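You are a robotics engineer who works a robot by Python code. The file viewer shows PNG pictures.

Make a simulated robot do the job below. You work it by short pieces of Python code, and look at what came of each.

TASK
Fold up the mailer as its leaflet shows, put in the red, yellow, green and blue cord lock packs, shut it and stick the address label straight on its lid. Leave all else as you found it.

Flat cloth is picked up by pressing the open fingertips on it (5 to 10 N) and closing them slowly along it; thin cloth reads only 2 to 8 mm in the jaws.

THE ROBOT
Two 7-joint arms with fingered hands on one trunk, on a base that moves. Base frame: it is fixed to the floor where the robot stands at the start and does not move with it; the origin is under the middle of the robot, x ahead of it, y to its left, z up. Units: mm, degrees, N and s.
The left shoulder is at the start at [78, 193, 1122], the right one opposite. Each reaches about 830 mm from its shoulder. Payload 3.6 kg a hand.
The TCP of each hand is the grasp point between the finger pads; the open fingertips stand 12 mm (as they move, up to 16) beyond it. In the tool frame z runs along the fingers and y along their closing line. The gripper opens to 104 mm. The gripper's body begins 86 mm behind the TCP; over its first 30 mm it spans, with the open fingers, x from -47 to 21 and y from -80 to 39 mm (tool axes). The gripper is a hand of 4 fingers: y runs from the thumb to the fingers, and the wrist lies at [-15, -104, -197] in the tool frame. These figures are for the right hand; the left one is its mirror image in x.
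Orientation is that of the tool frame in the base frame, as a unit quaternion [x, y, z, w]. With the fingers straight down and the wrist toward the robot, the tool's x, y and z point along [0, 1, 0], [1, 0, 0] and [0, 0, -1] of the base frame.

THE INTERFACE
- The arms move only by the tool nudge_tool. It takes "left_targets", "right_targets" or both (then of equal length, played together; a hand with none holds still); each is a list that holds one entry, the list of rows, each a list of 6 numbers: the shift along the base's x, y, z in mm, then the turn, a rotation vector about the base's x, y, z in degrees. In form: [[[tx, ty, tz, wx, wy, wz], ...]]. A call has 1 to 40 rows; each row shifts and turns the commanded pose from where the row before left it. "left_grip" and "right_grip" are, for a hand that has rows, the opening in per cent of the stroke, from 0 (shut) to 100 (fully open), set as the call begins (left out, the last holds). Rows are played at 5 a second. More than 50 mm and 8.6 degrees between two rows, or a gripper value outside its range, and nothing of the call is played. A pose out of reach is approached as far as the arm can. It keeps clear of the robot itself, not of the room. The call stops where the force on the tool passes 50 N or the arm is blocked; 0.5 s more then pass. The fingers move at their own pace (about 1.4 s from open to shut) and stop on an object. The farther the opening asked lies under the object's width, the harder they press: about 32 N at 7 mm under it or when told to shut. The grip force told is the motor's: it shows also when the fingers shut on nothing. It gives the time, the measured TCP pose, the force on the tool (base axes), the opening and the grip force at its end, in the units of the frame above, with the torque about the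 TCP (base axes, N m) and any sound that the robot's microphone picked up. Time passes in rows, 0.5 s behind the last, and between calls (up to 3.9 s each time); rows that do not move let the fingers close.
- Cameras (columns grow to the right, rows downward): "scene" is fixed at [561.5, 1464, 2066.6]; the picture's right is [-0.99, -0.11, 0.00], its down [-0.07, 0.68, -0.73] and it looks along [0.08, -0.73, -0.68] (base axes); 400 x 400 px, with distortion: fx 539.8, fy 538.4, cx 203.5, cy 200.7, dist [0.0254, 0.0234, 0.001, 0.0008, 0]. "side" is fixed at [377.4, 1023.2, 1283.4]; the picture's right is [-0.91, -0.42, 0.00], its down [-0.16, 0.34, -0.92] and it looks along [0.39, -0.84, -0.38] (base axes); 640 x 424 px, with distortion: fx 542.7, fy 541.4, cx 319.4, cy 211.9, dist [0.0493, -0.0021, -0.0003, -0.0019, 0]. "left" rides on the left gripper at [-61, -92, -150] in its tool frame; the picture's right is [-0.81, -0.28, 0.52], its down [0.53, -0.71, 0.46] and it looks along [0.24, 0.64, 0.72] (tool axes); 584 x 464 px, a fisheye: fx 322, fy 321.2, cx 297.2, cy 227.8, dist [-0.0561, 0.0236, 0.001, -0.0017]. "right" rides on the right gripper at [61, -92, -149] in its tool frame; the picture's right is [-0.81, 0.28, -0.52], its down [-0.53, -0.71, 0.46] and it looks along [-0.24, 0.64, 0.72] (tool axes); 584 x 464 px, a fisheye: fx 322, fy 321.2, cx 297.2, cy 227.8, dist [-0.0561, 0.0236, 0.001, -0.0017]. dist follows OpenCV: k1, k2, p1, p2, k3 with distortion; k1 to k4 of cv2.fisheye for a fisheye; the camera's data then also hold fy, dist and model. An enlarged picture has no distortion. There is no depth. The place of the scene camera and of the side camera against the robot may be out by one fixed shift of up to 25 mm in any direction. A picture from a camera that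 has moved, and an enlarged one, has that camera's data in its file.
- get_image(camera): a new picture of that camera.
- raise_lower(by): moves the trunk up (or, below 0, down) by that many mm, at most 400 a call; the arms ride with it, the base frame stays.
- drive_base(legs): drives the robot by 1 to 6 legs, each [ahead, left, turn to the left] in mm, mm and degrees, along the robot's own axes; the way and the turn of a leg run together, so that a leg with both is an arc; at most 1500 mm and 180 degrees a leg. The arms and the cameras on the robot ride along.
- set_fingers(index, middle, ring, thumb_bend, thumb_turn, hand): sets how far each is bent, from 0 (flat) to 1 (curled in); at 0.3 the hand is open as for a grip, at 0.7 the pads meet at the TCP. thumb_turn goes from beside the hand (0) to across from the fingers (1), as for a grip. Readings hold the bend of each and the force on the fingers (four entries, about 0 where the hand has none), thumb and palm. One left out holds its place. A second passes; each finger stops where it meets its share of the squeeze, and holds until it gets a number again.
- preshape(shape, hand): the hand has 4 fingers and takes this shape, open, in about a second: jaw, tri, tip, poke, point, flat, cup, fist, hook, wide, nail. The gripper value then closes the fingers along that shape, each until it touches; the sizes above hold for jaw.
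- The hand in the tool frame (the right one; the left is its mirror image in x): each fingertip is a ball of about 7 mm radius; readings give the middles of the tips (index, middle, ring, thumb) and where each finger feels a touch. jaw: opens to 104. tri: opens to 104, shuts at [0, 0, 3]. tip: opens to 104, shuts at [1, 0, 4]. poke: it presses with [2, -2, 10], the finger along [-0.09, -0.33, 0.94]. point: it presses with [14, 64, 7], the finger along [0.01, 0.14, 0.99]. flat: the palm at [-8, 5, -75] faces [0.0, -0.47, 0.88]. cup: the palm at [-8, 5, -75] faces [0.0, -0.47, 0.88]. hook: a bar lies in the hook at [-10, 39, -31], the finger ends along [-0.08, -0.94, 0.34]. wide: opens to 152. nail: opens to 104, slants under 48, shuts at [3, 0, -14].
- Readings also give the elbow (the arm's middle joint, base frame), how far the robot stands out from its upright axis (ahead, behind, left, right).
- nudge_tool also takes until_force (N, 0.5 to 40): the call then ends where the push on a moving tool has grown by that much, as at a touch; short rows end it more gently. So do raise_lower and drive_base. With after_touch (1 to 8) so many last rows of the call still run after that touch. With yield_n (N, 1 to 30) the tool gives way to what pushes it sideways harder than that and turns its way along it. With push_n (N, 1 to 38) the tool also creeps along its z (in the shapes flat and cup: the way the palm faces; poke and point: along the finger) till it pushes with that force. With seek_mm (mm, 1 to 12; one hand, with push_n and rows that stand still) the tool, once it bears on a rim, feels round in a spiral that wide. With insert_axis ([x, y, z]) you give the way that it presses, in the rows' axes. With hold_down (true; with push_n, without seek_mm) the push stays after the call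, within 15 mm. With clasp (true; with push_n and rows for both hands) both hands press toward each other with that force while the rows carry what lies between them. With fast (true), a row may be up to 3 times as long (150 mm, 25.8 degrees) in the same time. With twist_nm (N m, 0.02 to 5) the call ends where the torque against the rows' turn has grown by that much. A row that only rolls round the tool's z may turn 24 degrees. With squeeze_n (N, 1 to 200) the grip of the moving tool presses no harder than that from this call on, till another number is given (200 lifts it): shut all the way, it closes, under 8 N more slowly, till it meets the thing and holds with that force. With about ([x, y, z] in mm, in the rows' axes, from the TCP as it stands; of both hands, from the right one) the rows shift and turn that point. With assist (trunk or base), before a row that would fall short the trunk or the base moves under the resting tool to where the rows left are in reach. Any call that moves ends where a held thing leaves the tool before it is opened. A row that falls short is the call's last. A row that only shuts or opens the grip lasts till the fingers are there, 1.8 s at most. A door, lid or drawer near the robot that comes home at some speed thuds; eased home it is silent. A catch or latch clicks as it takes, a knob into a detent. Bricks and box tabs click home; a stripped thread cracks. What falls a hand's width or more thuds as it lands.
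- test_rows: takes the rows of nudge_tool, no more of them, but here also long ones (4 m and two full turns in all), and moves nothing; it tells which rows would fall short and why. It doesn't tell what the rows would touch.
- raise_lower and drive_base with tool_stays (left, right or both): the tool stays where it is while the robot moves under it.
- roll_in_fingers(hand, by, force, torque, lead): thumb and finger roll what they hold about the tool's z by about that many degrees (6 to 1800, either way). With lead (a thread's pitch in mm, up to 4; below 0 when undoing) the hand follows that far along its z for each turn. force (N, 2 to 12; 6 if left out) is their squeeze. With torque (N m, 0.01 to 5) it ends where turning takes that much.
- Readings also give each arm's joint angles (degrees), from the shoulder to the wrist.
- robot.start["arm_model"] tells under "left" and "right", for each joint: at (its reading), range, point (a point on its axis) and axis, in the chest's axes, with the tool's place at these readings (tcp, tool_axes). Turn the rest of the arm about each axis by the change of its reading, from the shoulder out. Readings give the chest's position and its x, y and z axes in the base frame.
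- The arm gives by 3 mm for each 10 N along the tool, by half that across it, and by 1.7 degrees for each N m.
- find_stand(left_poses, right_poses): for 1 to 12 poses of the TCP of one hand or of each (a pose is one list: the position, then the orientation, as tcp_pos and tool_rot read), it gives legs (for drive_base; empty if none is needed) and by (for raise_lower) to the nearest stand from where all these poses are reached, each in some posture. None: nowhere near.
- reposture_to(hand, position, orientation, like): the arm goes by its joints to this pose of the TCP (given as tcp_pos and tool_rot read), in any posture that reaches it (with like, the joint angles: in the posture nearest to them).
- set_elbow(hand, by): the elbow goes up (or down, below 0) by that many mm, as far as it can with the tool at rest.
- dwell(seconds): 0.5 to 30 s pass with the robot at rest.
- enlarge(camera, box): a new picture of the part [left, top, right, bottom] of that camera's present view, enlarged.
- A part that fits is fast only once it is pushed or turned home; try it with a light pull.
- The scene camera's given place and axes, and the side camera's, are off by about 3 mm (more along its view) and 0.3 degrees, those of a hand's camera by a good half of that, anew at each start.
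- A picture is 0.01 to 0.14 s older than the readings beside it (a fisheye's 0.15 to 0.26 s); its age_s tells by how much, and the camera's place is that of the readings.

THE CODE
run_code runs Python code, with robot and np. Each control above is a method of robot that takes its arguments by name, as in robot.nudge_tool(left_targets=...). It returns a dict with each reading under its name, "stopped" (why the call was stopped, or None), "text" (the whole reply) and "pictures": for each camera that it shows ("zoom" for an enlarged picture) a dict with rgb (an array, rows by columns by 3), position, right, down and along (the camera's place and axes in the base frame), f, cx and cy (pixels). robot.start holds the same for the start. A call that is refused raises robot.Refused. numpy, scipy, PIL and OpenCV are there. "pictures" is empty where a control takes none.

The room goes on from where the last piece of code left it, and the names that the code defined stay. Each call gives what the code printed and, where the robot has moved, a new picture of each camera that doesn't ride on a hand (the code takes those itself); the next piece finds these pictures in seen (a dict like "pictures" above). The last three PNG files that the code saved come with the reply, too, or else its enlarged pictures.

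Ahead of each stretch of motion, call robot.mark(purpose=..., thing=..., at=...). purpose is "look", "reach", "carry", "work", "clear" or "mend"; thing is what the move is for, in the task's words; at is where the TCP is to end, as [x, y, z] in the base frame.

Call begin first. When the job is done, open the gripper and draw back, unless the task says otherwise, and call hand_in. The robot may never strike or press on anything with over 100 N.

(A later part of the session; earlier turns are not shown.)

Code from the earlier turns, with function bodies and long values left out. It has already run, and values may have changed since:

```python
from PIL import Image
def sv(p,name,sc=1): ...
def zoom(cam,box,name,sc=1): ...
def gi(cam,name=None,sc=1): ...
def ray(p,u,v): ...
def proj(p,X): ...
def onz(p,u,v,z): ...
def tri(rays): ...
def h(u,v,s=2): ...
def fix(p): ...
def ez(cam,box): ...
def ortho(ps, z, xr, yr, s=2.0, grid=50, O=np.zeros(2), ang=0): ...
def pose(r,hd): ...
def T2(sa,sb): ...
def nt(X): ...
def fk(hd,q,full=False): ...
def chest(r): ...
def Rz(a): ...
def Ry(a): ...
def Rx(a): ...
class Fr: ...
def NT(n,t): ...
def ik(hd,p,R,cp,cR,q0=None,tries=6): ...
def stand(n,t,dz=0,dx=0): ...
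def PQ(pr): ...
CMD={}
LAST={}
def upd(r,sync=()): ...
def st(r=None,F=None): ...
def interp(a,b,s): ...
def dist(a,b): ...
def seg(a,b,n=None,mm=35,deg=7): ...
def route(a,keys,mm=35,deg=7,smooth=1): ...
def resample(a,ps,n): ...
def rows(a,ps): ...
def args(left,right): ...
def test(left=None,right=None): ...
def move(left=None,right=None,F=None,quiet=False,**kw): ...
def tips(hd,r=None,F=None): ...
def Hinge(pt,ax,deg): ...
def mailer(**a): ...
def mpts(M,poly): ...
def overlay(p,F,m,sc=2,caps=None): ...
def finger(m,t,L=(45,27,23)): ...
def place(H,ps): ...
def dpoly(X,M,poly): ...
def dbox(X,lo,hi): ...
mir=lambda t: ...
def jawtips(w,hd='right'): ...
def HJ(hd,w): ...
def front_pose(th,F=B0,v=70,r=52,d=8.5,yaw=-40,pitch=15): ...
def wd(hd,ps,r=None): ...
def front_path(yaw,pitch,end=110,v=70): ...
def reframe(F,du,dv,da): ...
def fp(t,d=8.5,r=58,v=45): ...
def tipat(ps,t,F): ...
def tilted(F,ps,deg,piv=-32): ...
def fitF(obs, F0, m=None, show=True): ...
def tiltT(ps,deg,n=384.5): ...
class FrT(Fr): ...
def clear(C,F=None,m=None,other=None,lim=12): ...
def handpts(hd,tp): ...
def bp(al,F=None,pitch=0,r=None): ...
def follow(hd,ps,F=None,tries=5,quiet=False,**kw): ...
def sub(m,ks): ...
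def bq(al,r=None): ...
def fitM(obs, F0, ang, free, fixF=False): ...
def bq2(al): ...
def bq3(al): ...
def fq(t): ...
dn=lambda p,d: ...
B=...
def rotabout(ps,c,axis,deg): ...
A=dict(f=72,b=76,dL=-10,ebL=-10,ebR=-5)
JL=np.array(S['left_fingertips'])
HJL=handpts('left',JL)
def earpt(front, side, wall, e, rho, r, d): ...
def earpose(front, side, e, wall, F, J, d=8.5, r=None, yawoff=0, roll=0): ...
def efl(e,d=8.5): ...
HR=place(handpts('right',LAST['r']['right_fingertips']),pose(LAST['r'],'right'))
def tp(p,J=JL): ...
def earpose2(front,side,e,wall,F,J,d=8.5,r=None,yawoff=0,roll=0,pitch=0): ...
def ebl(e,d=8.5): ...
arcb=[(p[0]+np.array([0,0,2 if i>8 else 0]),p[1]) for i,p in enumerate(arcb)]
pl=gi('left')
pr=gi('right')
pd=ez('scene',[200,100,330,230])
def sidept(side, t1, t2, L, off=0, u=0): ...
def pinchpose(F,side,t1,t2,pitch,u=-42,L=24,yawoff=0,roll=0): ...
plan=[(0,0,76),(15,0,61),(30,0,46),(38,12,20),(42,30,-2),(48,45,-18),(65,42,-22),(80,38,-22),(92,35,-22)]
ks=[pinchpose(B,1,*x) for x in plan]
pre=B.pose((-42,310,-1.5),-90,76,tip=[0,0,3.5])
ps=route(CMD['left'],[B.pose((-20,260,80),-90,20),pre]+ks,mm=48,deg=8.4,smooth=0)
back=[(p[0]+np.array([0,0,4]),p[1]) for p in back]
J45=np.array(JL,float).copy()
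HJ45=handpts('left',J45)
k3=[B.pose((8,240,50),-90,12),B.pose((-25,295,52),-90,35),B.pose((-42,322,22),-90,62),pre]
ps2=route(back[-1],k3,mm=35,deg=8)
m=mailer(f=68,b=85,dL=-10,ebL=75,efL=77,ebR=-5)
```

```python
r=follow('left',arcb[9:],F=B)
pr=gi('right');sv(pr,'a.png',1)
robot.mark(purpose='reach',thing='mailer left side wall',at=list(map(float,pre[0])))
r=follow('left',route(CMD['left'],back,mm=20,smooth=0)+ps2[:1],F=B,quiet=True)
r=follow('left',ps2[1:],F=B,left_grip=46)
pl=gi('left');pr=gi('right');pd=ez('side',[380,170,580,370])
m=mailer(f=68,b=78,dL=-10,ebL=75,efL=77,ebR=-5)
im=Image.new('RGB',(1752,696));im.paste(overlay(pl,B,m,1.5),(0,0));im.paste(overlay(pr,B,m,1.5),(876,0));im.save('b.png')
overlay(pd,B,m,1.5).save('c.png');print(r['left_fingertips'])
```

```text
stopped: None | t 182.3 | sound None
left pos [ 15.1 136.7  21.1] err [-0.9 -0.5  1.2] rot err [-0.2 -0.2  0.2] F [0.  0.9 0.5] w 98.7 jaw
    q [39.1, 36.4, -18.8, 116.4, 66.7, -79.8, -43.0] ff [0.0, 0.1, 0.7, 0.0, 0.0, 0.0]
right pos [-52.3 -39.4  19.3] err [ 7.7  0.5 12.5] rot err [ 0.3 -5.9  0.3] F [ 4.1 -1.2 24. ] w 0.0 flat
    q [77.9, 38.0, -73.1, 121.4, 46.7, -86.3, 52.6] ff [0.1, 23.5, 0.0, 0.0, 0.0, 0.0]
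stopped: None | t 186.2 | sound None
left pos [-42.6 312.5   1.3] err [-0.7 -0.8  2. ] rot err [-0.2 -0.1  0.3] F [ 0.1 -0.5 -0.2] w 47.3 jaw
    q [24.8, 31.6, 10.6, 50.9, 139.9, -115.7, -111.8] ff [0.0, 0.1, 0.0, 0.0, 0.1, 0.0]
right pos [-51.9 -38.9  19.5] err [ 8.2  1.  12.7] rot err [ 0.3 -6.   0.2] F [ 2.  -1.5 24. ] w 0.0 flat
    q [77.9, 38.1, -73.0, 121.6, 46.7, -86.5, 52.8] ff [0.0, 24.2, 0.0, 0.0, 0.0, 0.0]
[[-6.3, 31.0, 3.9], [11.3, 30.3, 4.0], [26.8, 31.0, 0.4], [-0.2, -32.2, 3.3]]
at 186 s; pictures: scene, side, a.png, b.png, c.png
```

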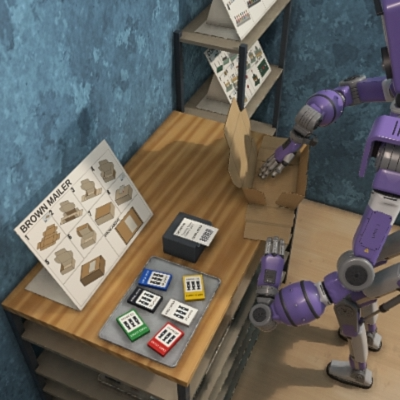

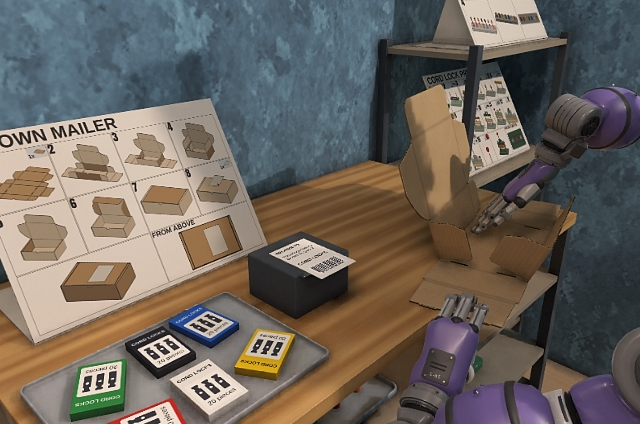

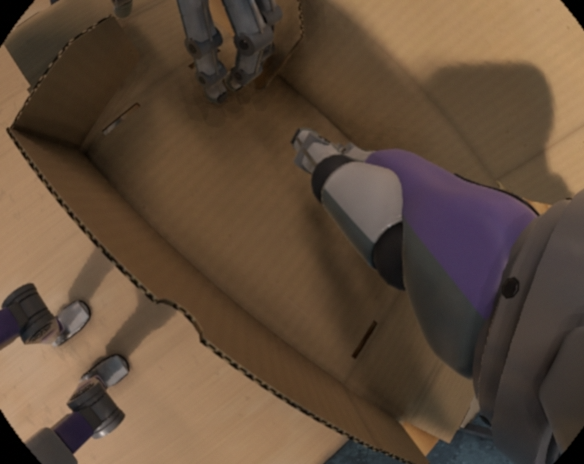

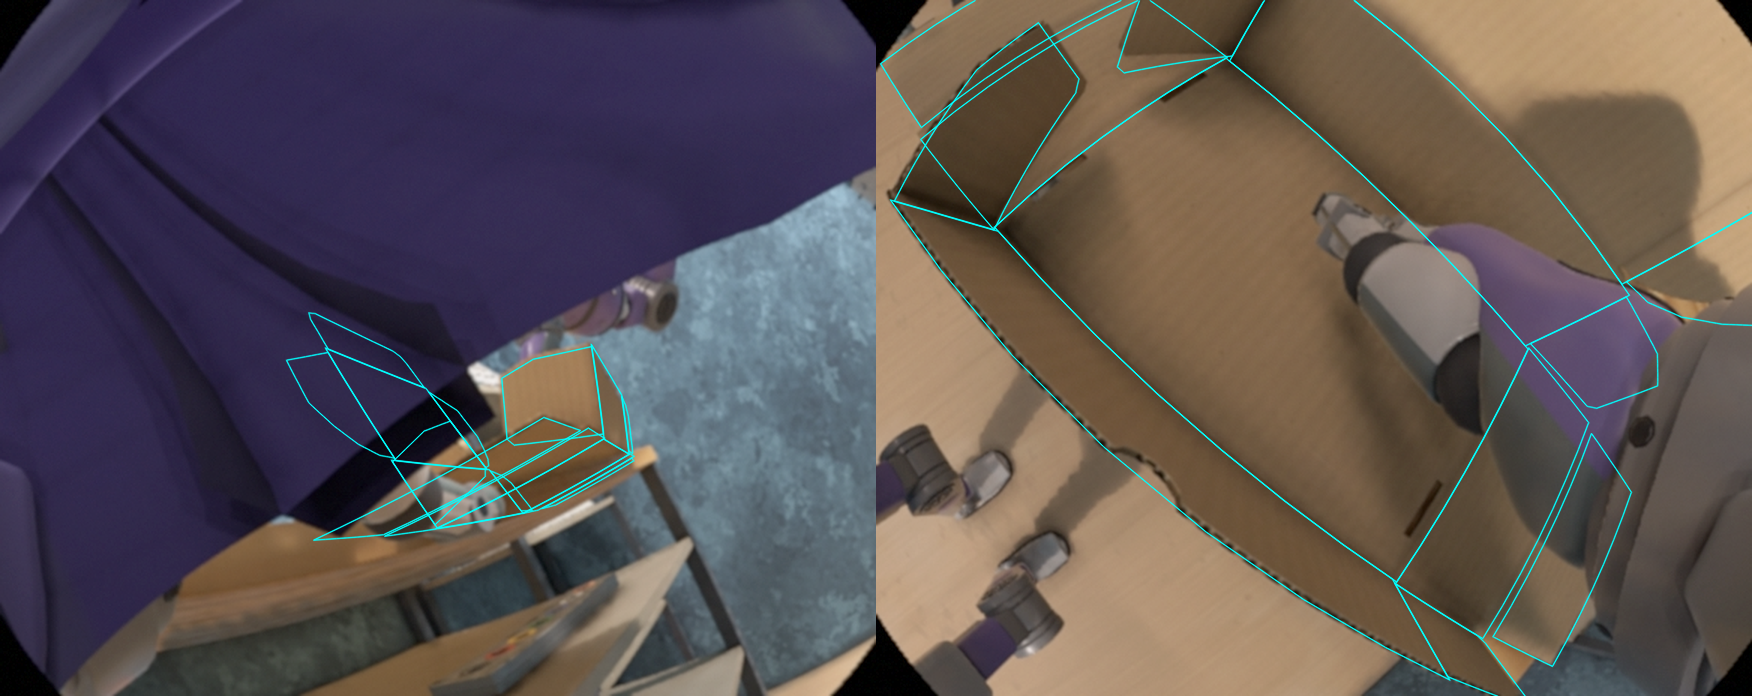

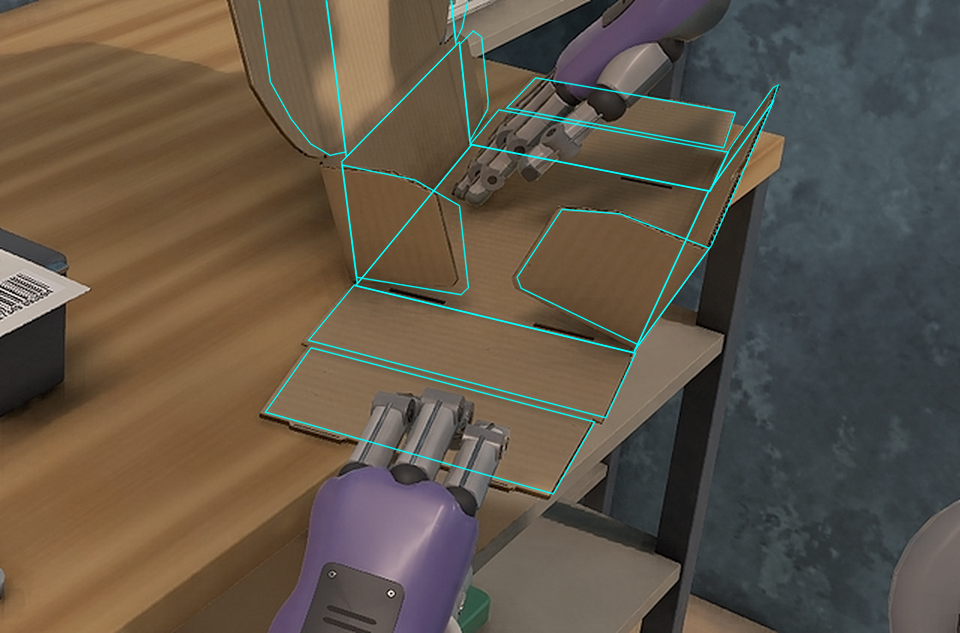

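```python
A.update(b=73,ebL=73)
g=(ks[0][0]+np.array([0,0,-1.]),ks[0][1])
robot.mark(purpose='reach',thing='mailer left side wall',at=list(map(float,g[0])))
r=move(left=seg(CMD['left'],g,4),F=B)
if r['stopped'] is None and np.linalg.norm(r['left_force'])<3:
    r=move(left=[g],F=B,left_grip=0,squeeze_n=25)
pl=gi('left');pd=ez('side',[380,170,580,370]);ps_=ez('scene',[220,160,330,300])
m=mailer(**A)
overlay(pl,B,m,1.5).save('a.png');sv(ps_,'b.png',1.5)
overlay(pd,B,m,1.5).save('c.png');print(tips('left',F=B))
```

```text
["left joints allow a turn about the tool's z of: [70.0, -140.0]"]
stopped: None | t 187.5 | sound None
left pos [-41.8 229.3  -0.4] err [ 0.  -2.1  1.3] rot err [-0.  -0.   0.1] F [ 0.9 -0.   0.5] w 47.3 jaw
    q [21.4, 24.7, 8.0, 64.9, 136.9, -103.7, -110.4] ff [0.1, 0.1, 0.1, 0.0, 0.0, 0.1]
right pos [-51.2 -39.5  18.2] err [ 8.8  0.3 11.4] rot err [ 0.3 -5.9  0.3] F [ 2.6 -0.5 23.5] w 0.0 flat
    q [77.9, 38.1, -73.1, 121.4, 46.7, -86.4, 52.7] ff [0.1, 23.9, 0.0, 0.0, 0.1, 0.0]
Traceback (most recent call last):
  File "code81", line 6, in <module>
    if r['stopped'] is None and np.linalg.norm(r['left_force'])<3:
                                               ~^^^^^^^^^^^^^^
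KeyError: 'left_force'
at 187 s; pictures: scene, side
```

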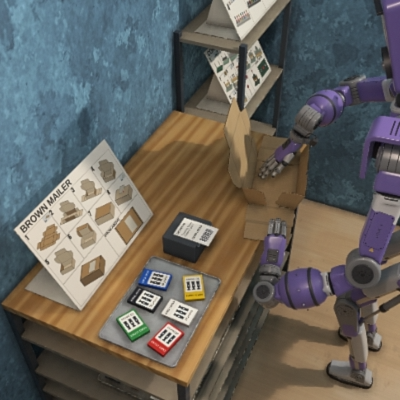

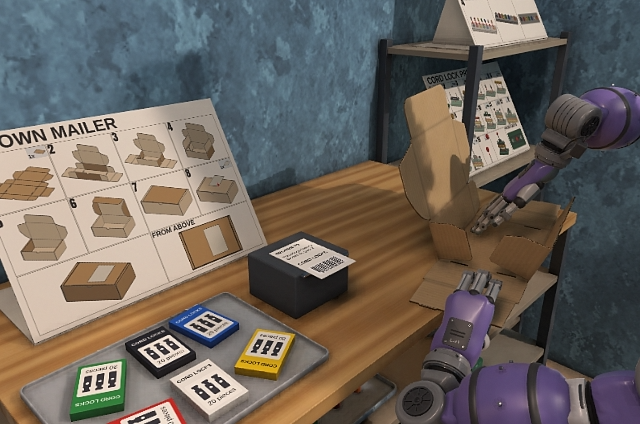

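```python
print([k for k in r.keys()])
r=move(left=[g],F=B,left_grip=0,squeeze_n=25)
pl=gi('left');pd=ez('side',[380,170,580,370]);ps_=ez('scene',[220,160,330,300])
m=mailer(**A)
overlay(pl,B,m,1.5).save('a.png');sv(ps_,'b.png',1.5)
overlay(pd,B,m,1.5).save('c.png');print(tips('left',F=B))
```

```text
['stopped', 'text', 'time_s', 'left_tcp_pos', 'left_tool_rot', 'left_contact_force', 'left_ft_torque', 'left_gripper_width', 'left_finger_force', 'left_shape', 'left_bend', 'left_finger forces', 'left_fingertips', 'left_joint angles', 'left_elbow', 'right_tcp_pos', 'right_tool_rot', 'right_contact_force', 'right_ft_torque', 'right_gripper_width', 'right_finger_force', 'right_shape', 'right_bend', 'right_finger forces', 'right_fingertips', 'right_touch', 'right_joint angles', 'right_elbow', "left joints allow a turn about the tool's z of", 'trunk travel left (down, up)', 'robot x, y, heading', 'stands out', 'chest position', 'chest axes', 'pictures']
["left joints allow a turn about the tool's z of: [70.0, -140.0]"]
stopped: None | t 189.8 | sound None
left pos [-41.8 229.4   0.1] err [ 0.  -2.   1.8] rot err [ 0.1 -0.1  0. ] F [ 0.1 -0.7  1.4] w 1.0 jaw
    q [21.4, 24.7, 8.1, 64.9, 136.9, -103.7, -110.4] ff [6.1, 6.2, 2.1, 0.1, 12.9, 0.1]
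right pos [-51.5 -39.8  18.1] err [ 8.5  0.1 11.3] rot err [ 0.3 -5.9  0.3] F [ 2.8 -0.  24. ] w 0.0 flat
    q [77.9, 38.0, -73.1, 121.4, 46.7, -86.4, 52.7] ff [0.0, 23.9, 0.1, 0.0, 0.1, 0.1]
[[-48.5 224.8   5.7]
 [-30.9 223.4   5.5]
 [-14.3 228.4   5.3]
 [-41.8 229.4  -7.3]]
at 190 s; pictures: scene, side, a.png, b.png, c.png
```

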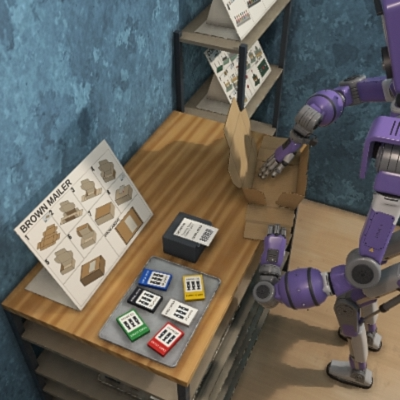

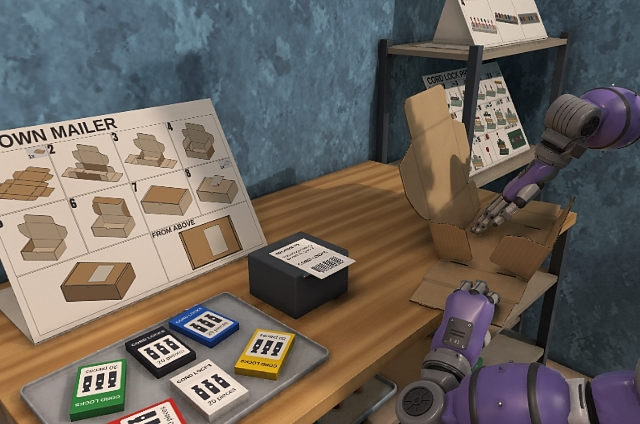

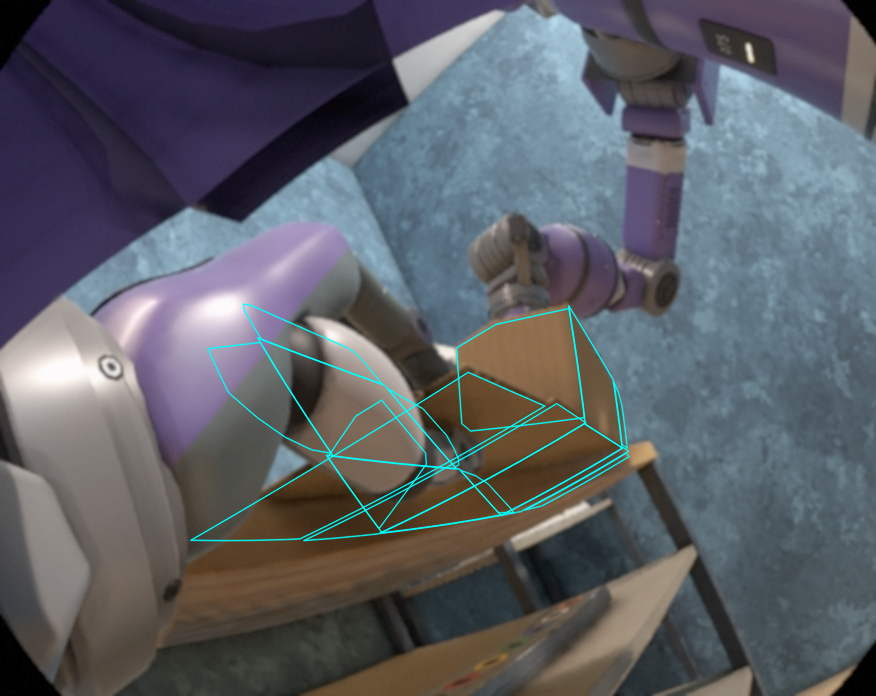

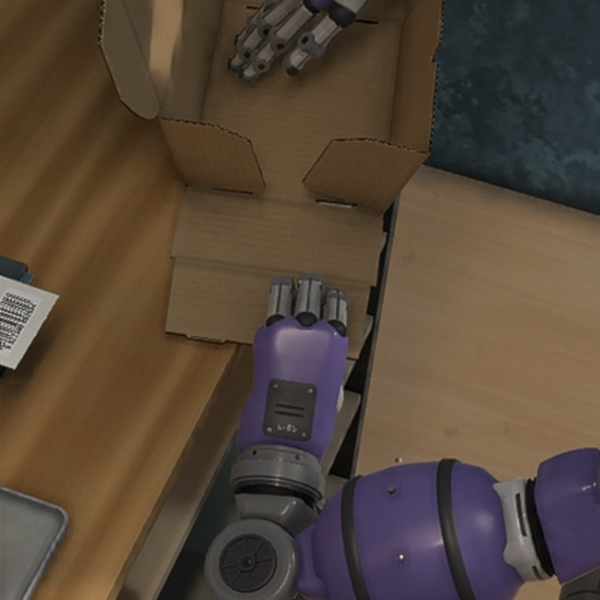

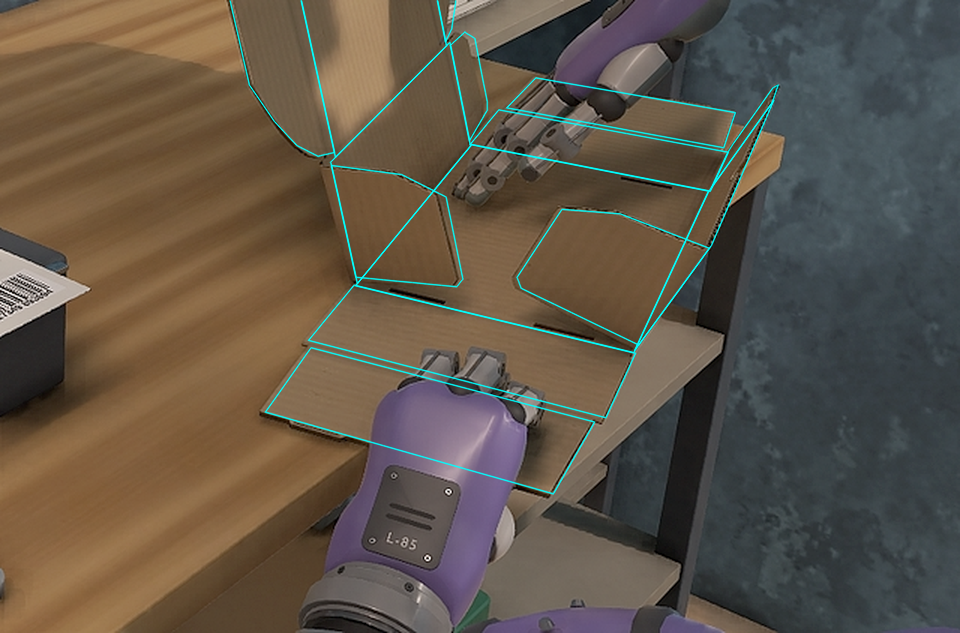

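```python
def pinchpath(F,side,plan,step=6,**kw):
    plan=np.array(plan,float);out=[]
    for a,b in zip(plan[:-1],plan[1:]):
        n=int(np.ceil(np.abs(b-a).max()/step))
        for i in range(1,n+1):out.append(pinchpose(F,side,*(a+(b-a)*i/n),**kw))
    return out
ps=pinchpath(B,1,[(0,0,76),(30,0,46),(38,12,20)],L=24)
robot.mark(purpose='work',thing='mailer left side wall',at=list(map(float,ps[-1][0])))
r=follow('left',ps,F=B);print(r['left_ft_torque'],r.get('left_touch'))
def views(m,F=None,side=[380,130,600,350],scene=[210,130,330,270],hands=('left','right')):
    global pl,pr,pd,psc
    F=F or B
    pl=gi('left');pr=gi('right');pd=ez('side',side);psc=ez('scene',scene)
    im=Image.new('RGB',(1752,696));im.paste(overlay(pl,F,m,1.5),(0,0));im.paste(overlay(pr,F,m,1.5),(876,0));im.save('a.png')
    overlay(psc,F,m,2).save('b.png');overlay(pd,F,m,1.5).save('c.png')
views(mailer(**{**A,'sL':38,'iL':12}))
```

```text
stopped: None | t 192.3 | sound None
left pos [-41.7 200.5  71.9] err [ 0.1 -2.3  0.7] rot err [-0.2 -0.5  0.2] F [ 0.4 -4.9 -5. ] w 0.0 jaw
    q [13.8, 54.4, 2.4, 124.1, 100.5, -64.1, -57.8] ff [11.9, 9.1, 3.1, 0.0, 22.8, 0.1]
right pos [-51.4 -39.7  18.2] err [ 8.6  0.1 11.4] rot err [ 0.4 -6.   0.2] F [ 2.5 -0.5 23.5] w 0.0 flat
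    q [77.8, 38.1, -73.1, 121.4, 46.7, -86.3, 52.6] ff [0.1, 24.1, 0.0, 0.0, 0.1, 0.0]
[-0.14, -0.04, -0.12] [[-3.8, 1.2, 4.0], [11.2, 0.4, 4.7], [27.1, 0.3, 0.7], [0.0, -3.2, 0.9]]
at 192 s; pictures: scene, side, a.png, b.png, c.png
```

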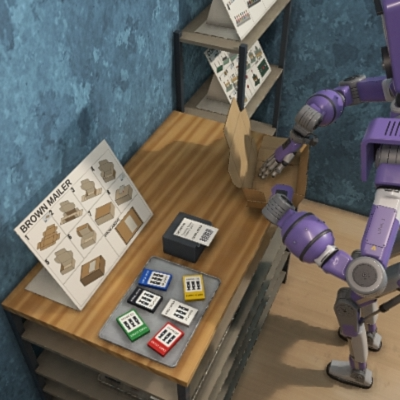

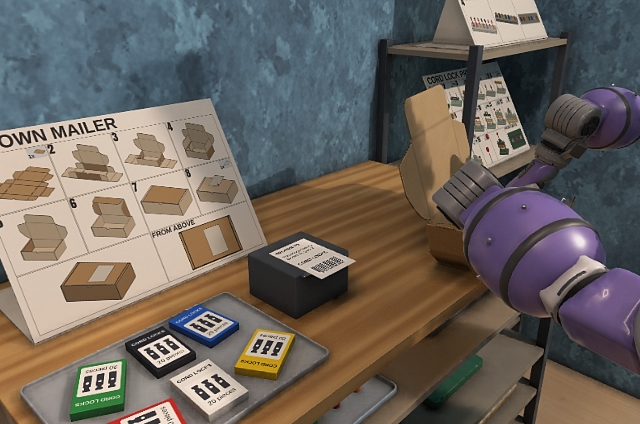

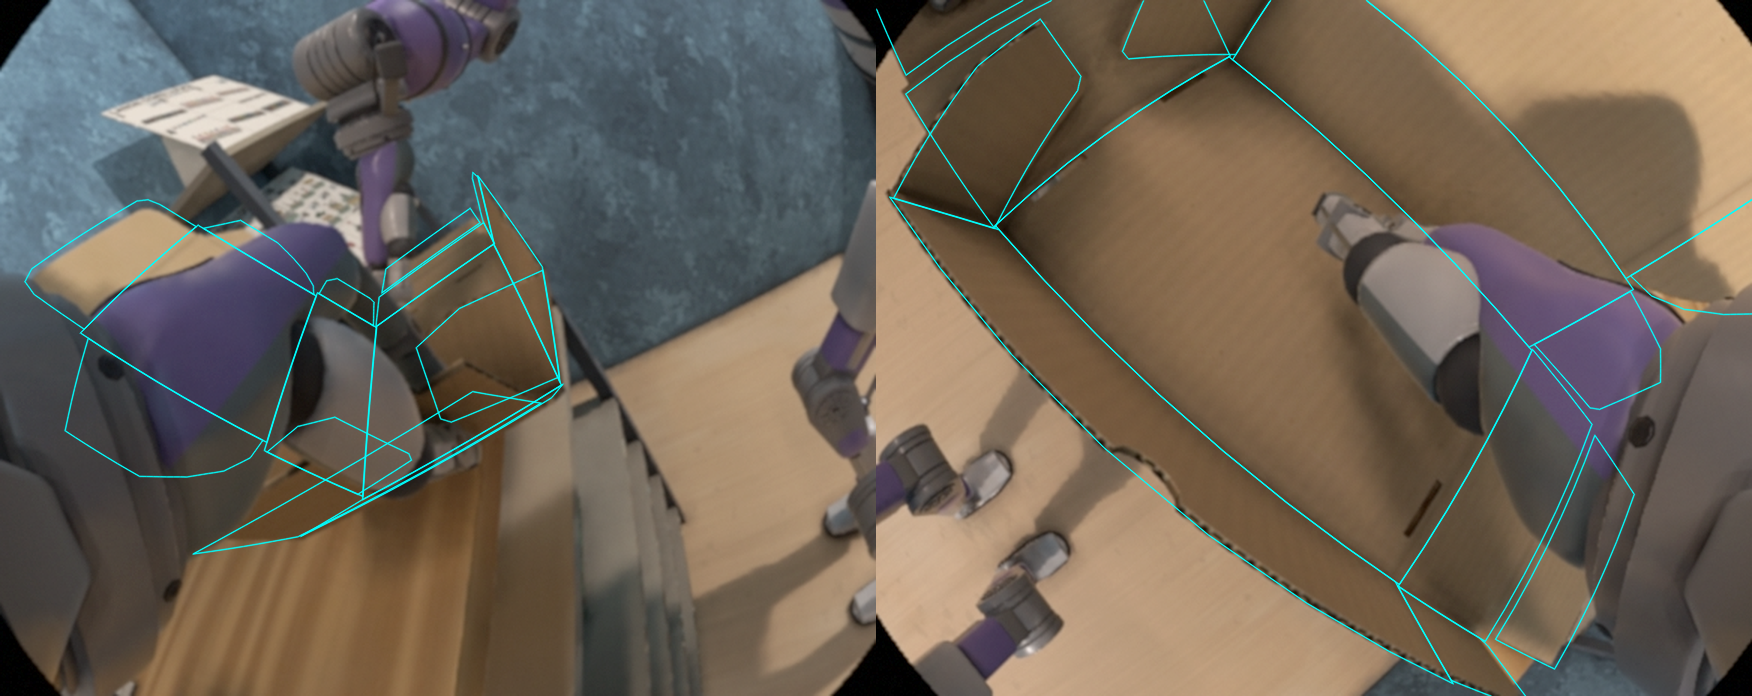

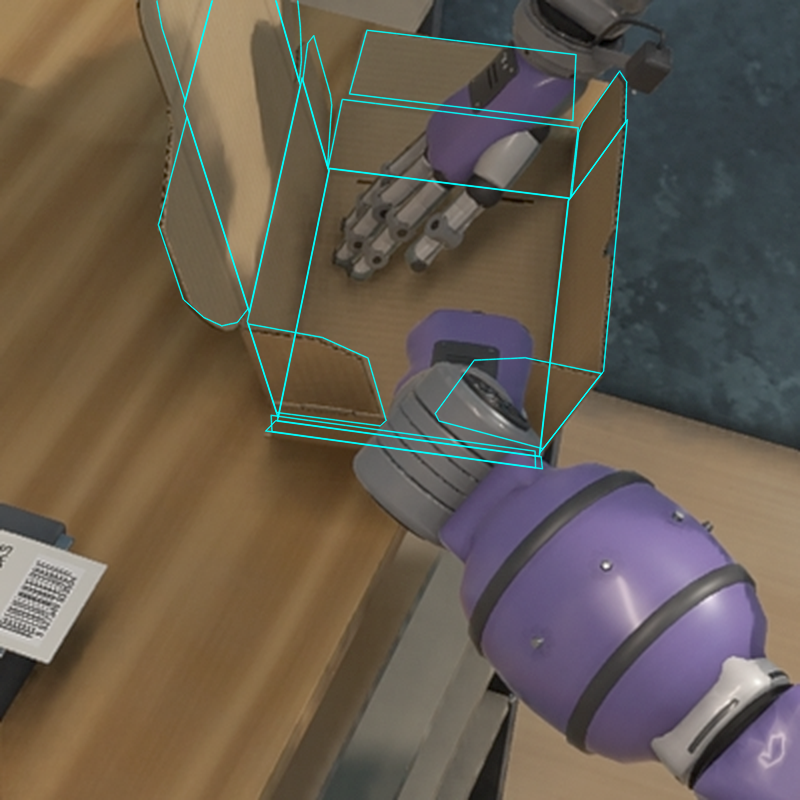

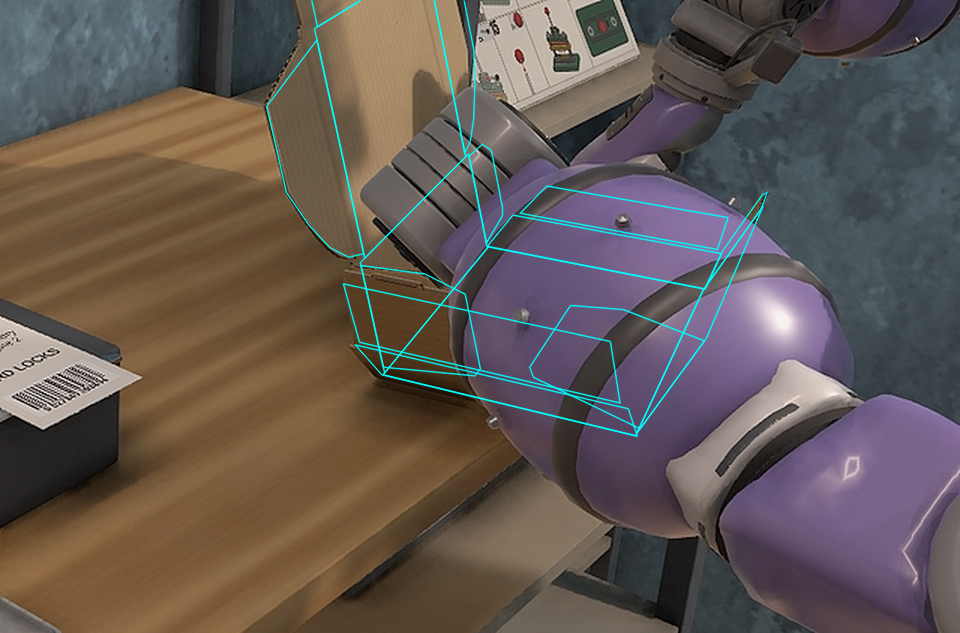

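```python
pz=ez('side',[440,200,520,280]);sv(pz,'c.png',1.2)
F_,a_=fitM([(pd,347,268,1.5,'iL',(71,278)),(pd,352,343,1.5,'sL',(78,197)),(pl,464,362,1.5,'iL',(-71,278))],B,{**A,'sL':36,'iL':28},['sL','iL'],fixF=True)
overlay(pz,B,sub(mailer(**a_),['sL','iL']),1.2).save('b.png')
plan2=[(37,28,20),(60,30,-5),(80,30,-25),(93,28,-35)]
ps=pinchpath(B,1,plan2,L=22.5);print(dist(CMD['left'],pinchpose(B,1,*plan2[0],L=22.5)))
ps3=pinchpath(B,1,[(93,28,-35),(56,64,-35)],L=22.5)
robot.test_rows(**args(ps+ps3,None)[0])['text']
print(robot.test_rows(**args(ps+ps3,None)[0])['text'],wd('left',ps[-1:]+ps3[-1:]))
```

```text
frame n,t [431. 158.] ang 12.9 {'f': 68.0, 'b': 73.0, 'dL': -10.0, 'ebL': 73.0, 'ebR': -5.0, 'efL': 77.0, 'sL': 38.2, 'iL': 18.4} res [1.  1.7 1.8]
(np.float64(5.9553821536200635), np.float64(0.0))
every row is in reach
left fingertips at the last pose, as now bent (base frame): [[427.0, 167.0, 910.0], [442.0, 166.0, 909.0], [458.0, 163.0, 912.0], [432.0, 176.0, 917.0]] [355, 332]
at 192 s; pictures: scene, side, c.png, b.png
```

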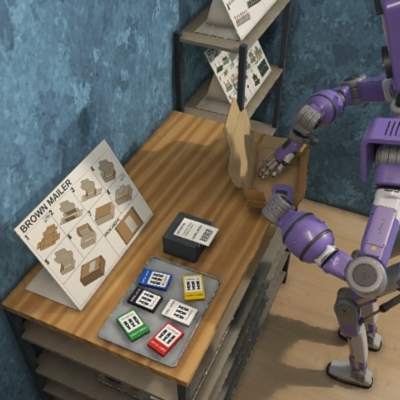

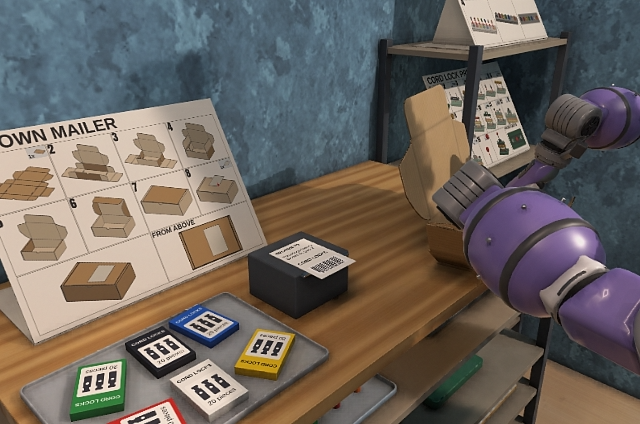

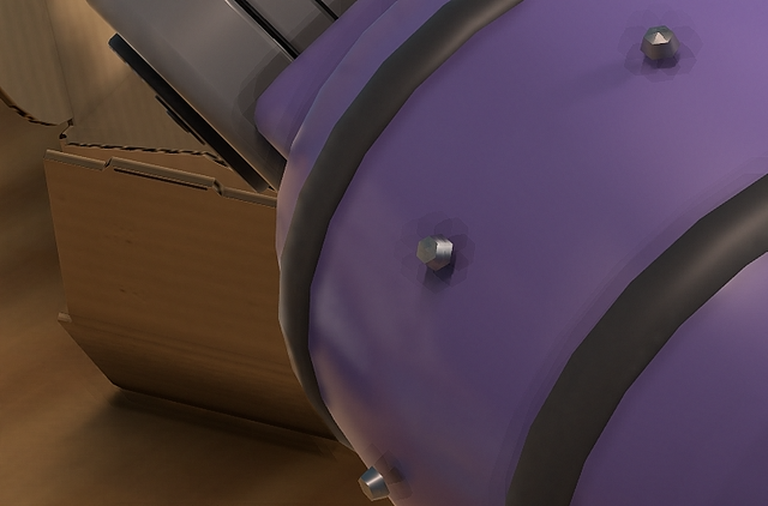

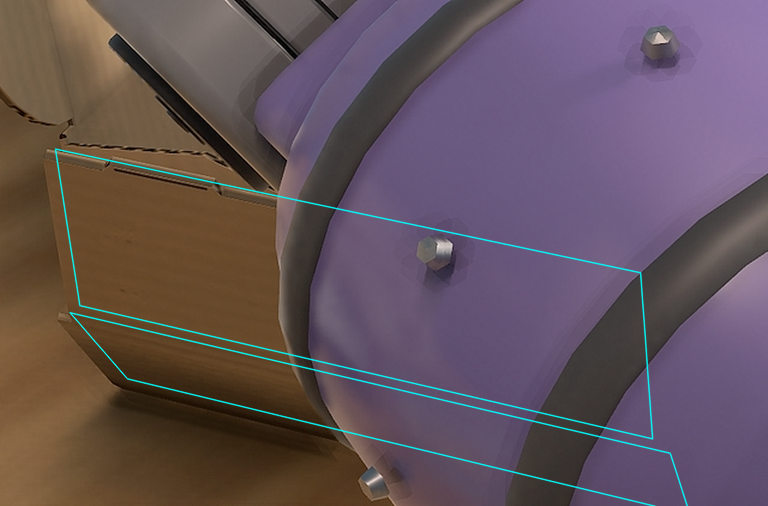

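```python
plan2=[(38,15,20),(60,22,-5),(78,24,-22),(91,24,-34)]
ps=pinchpath(B,1,plan2,L=23.5)
robot.mark(purpose='work',thing='mailer left side wall',at=list(map(float,ps[-1][0])))
r=follow('left',ps,F=B);print(r['left_ft_torque'],r.get('left_touch'))
views(mailer(**{**A,'sL':91,'iL':24,'efL':90,'ebL':90}))
```

```text
stopped: None | t 195.2 | sound None
left pos [-42.3 106.4 106.8] err [-0.3 -0.8  2.3] rot err [-0.1 -0.2 -0.2] F [ 0.6  2.1 -6.1] w 0.0 jaw
    q [81.4, 28.9, -59.4, 120.1, 68.1, -110.9, 1.2] ff [12.7, 8.0, 2.9, 0.0, 22.7, 0.1]
right pos [-52.1 -37.9  19.7] err [ 8.1  2.  12.9] rot err [ 0.3 -6.3  0.3] F [ 0.6 -1.2 26.9] w 0.0 flat
    q [77.8, 38.1, -73.1, 121.7, 46.5, -86.3, 52.8] ff [0.1, 26.2, 0.0, 0.0, 0.0, 0.0]
[-0.09, 0.06, -0.04] [[-6.2, 1.0, 3.7], [10.9, 0.4, 5.0], [26.5, -0.3, 0.6], [0.4, -3.3, 1.5]]
at 195 s; pictures: scene, side, a.png, b.png, c.png
```

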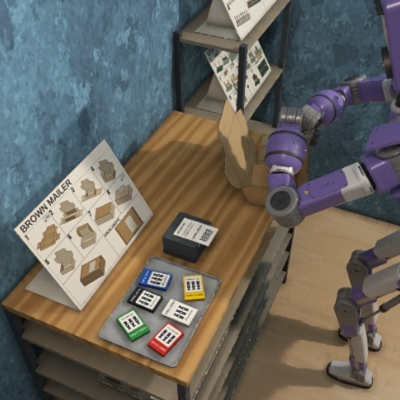

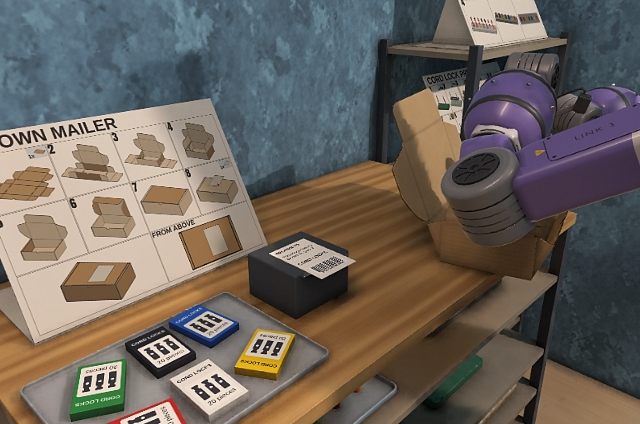

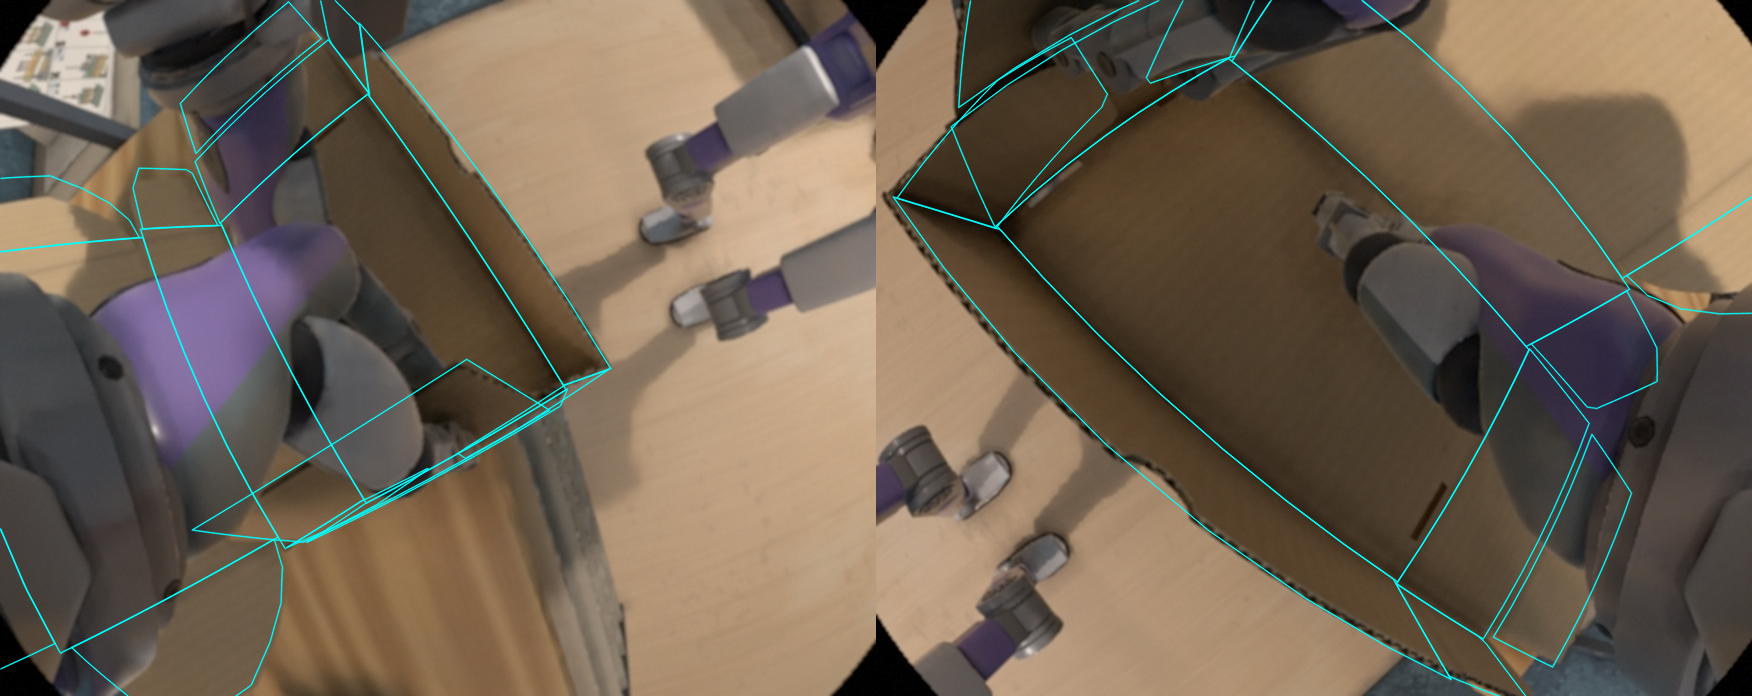

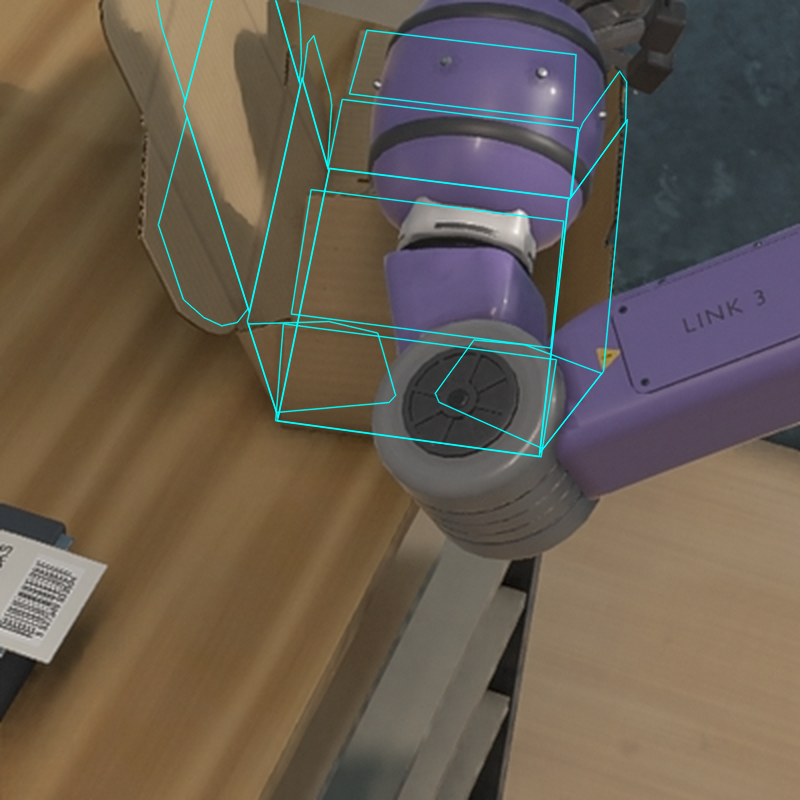

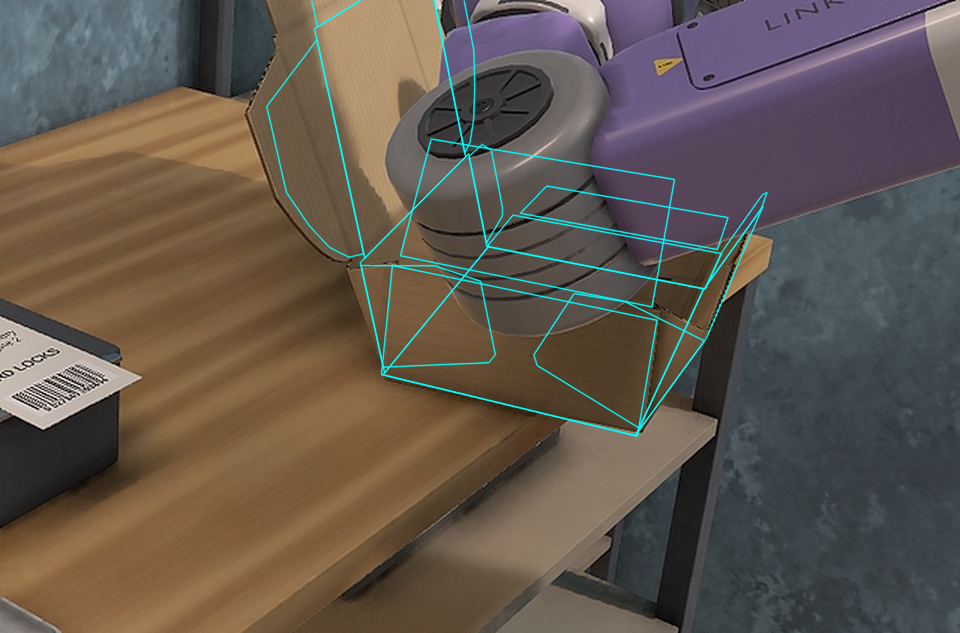

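```python
A.update(f=66,b=68)
ps=pinchpath(B,1,[(91,24,-34),(74,44,-37),(56,64,-38)],L=22)
print(robot.test_rows(**args(ps,None)[0])['text'][:80])
m=mailer(**{**A,'sL':56,'iL':64});HS=handpts('left',LAST['r']['left_fingertips'])
for p in ps[::2]+ps[-1:]:print(clear(place(HS,p),B,sub(m,['efL','ebL','front','back','lid','dL']),HR,lim=8))
robot.mark(purpose='work',thing='mailer left side wall',at=list(map(float,ps[-1][0])))
r=follow('left',ps,F=B);print(r['left_ft_torque'],r.get('left_touch'))
views(m)
```

```text
every row is in reach
left fingertips at the last pose, as now bent (base frame)
['OTHER:palm 33']
['OTHER:palm 40']
['efL:indexD 4']
['efL:middleD 1']
['efL:middleD -2']
stopped: None | t 197.3 | sound None
left pos [-43.3 150.6  93. ] err [-1.3 -0.3  3.5] rot err [-0.5  0.2 -0.4] F [-2.9 -0.2  1.2] w 0.0 jaw
    q [92.5, 39.7, -74.7, 123.3, 74.9, -100.0, 2.6] ff [8.4, 10.8, 3.5, 0.1, 22.2, 0.1]
right pos [-53.4 -38.   19.4] err [ 6.8  2.  12.6] rot err [ 0.1 -6.   0.3] F [ 0.8 -0.5 23.6] w 0.0 flat
    q [77.9, 38.1, -73.1, 121.5, 46.8, -86.4, 52.6] ff [0.0, 24.5, 0.1, 0.0, 0.0, 0.0]
[-0.15, 0.04, -0.15] [[-6.2, 0.7, 4.3], [11.4, 1.8, 5.0], [27.6, -0.6, 1.0], [0.2, -3.4, 1.2]]
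at 197 s; pictures: scene, side, a.png, b.png, c.png
```

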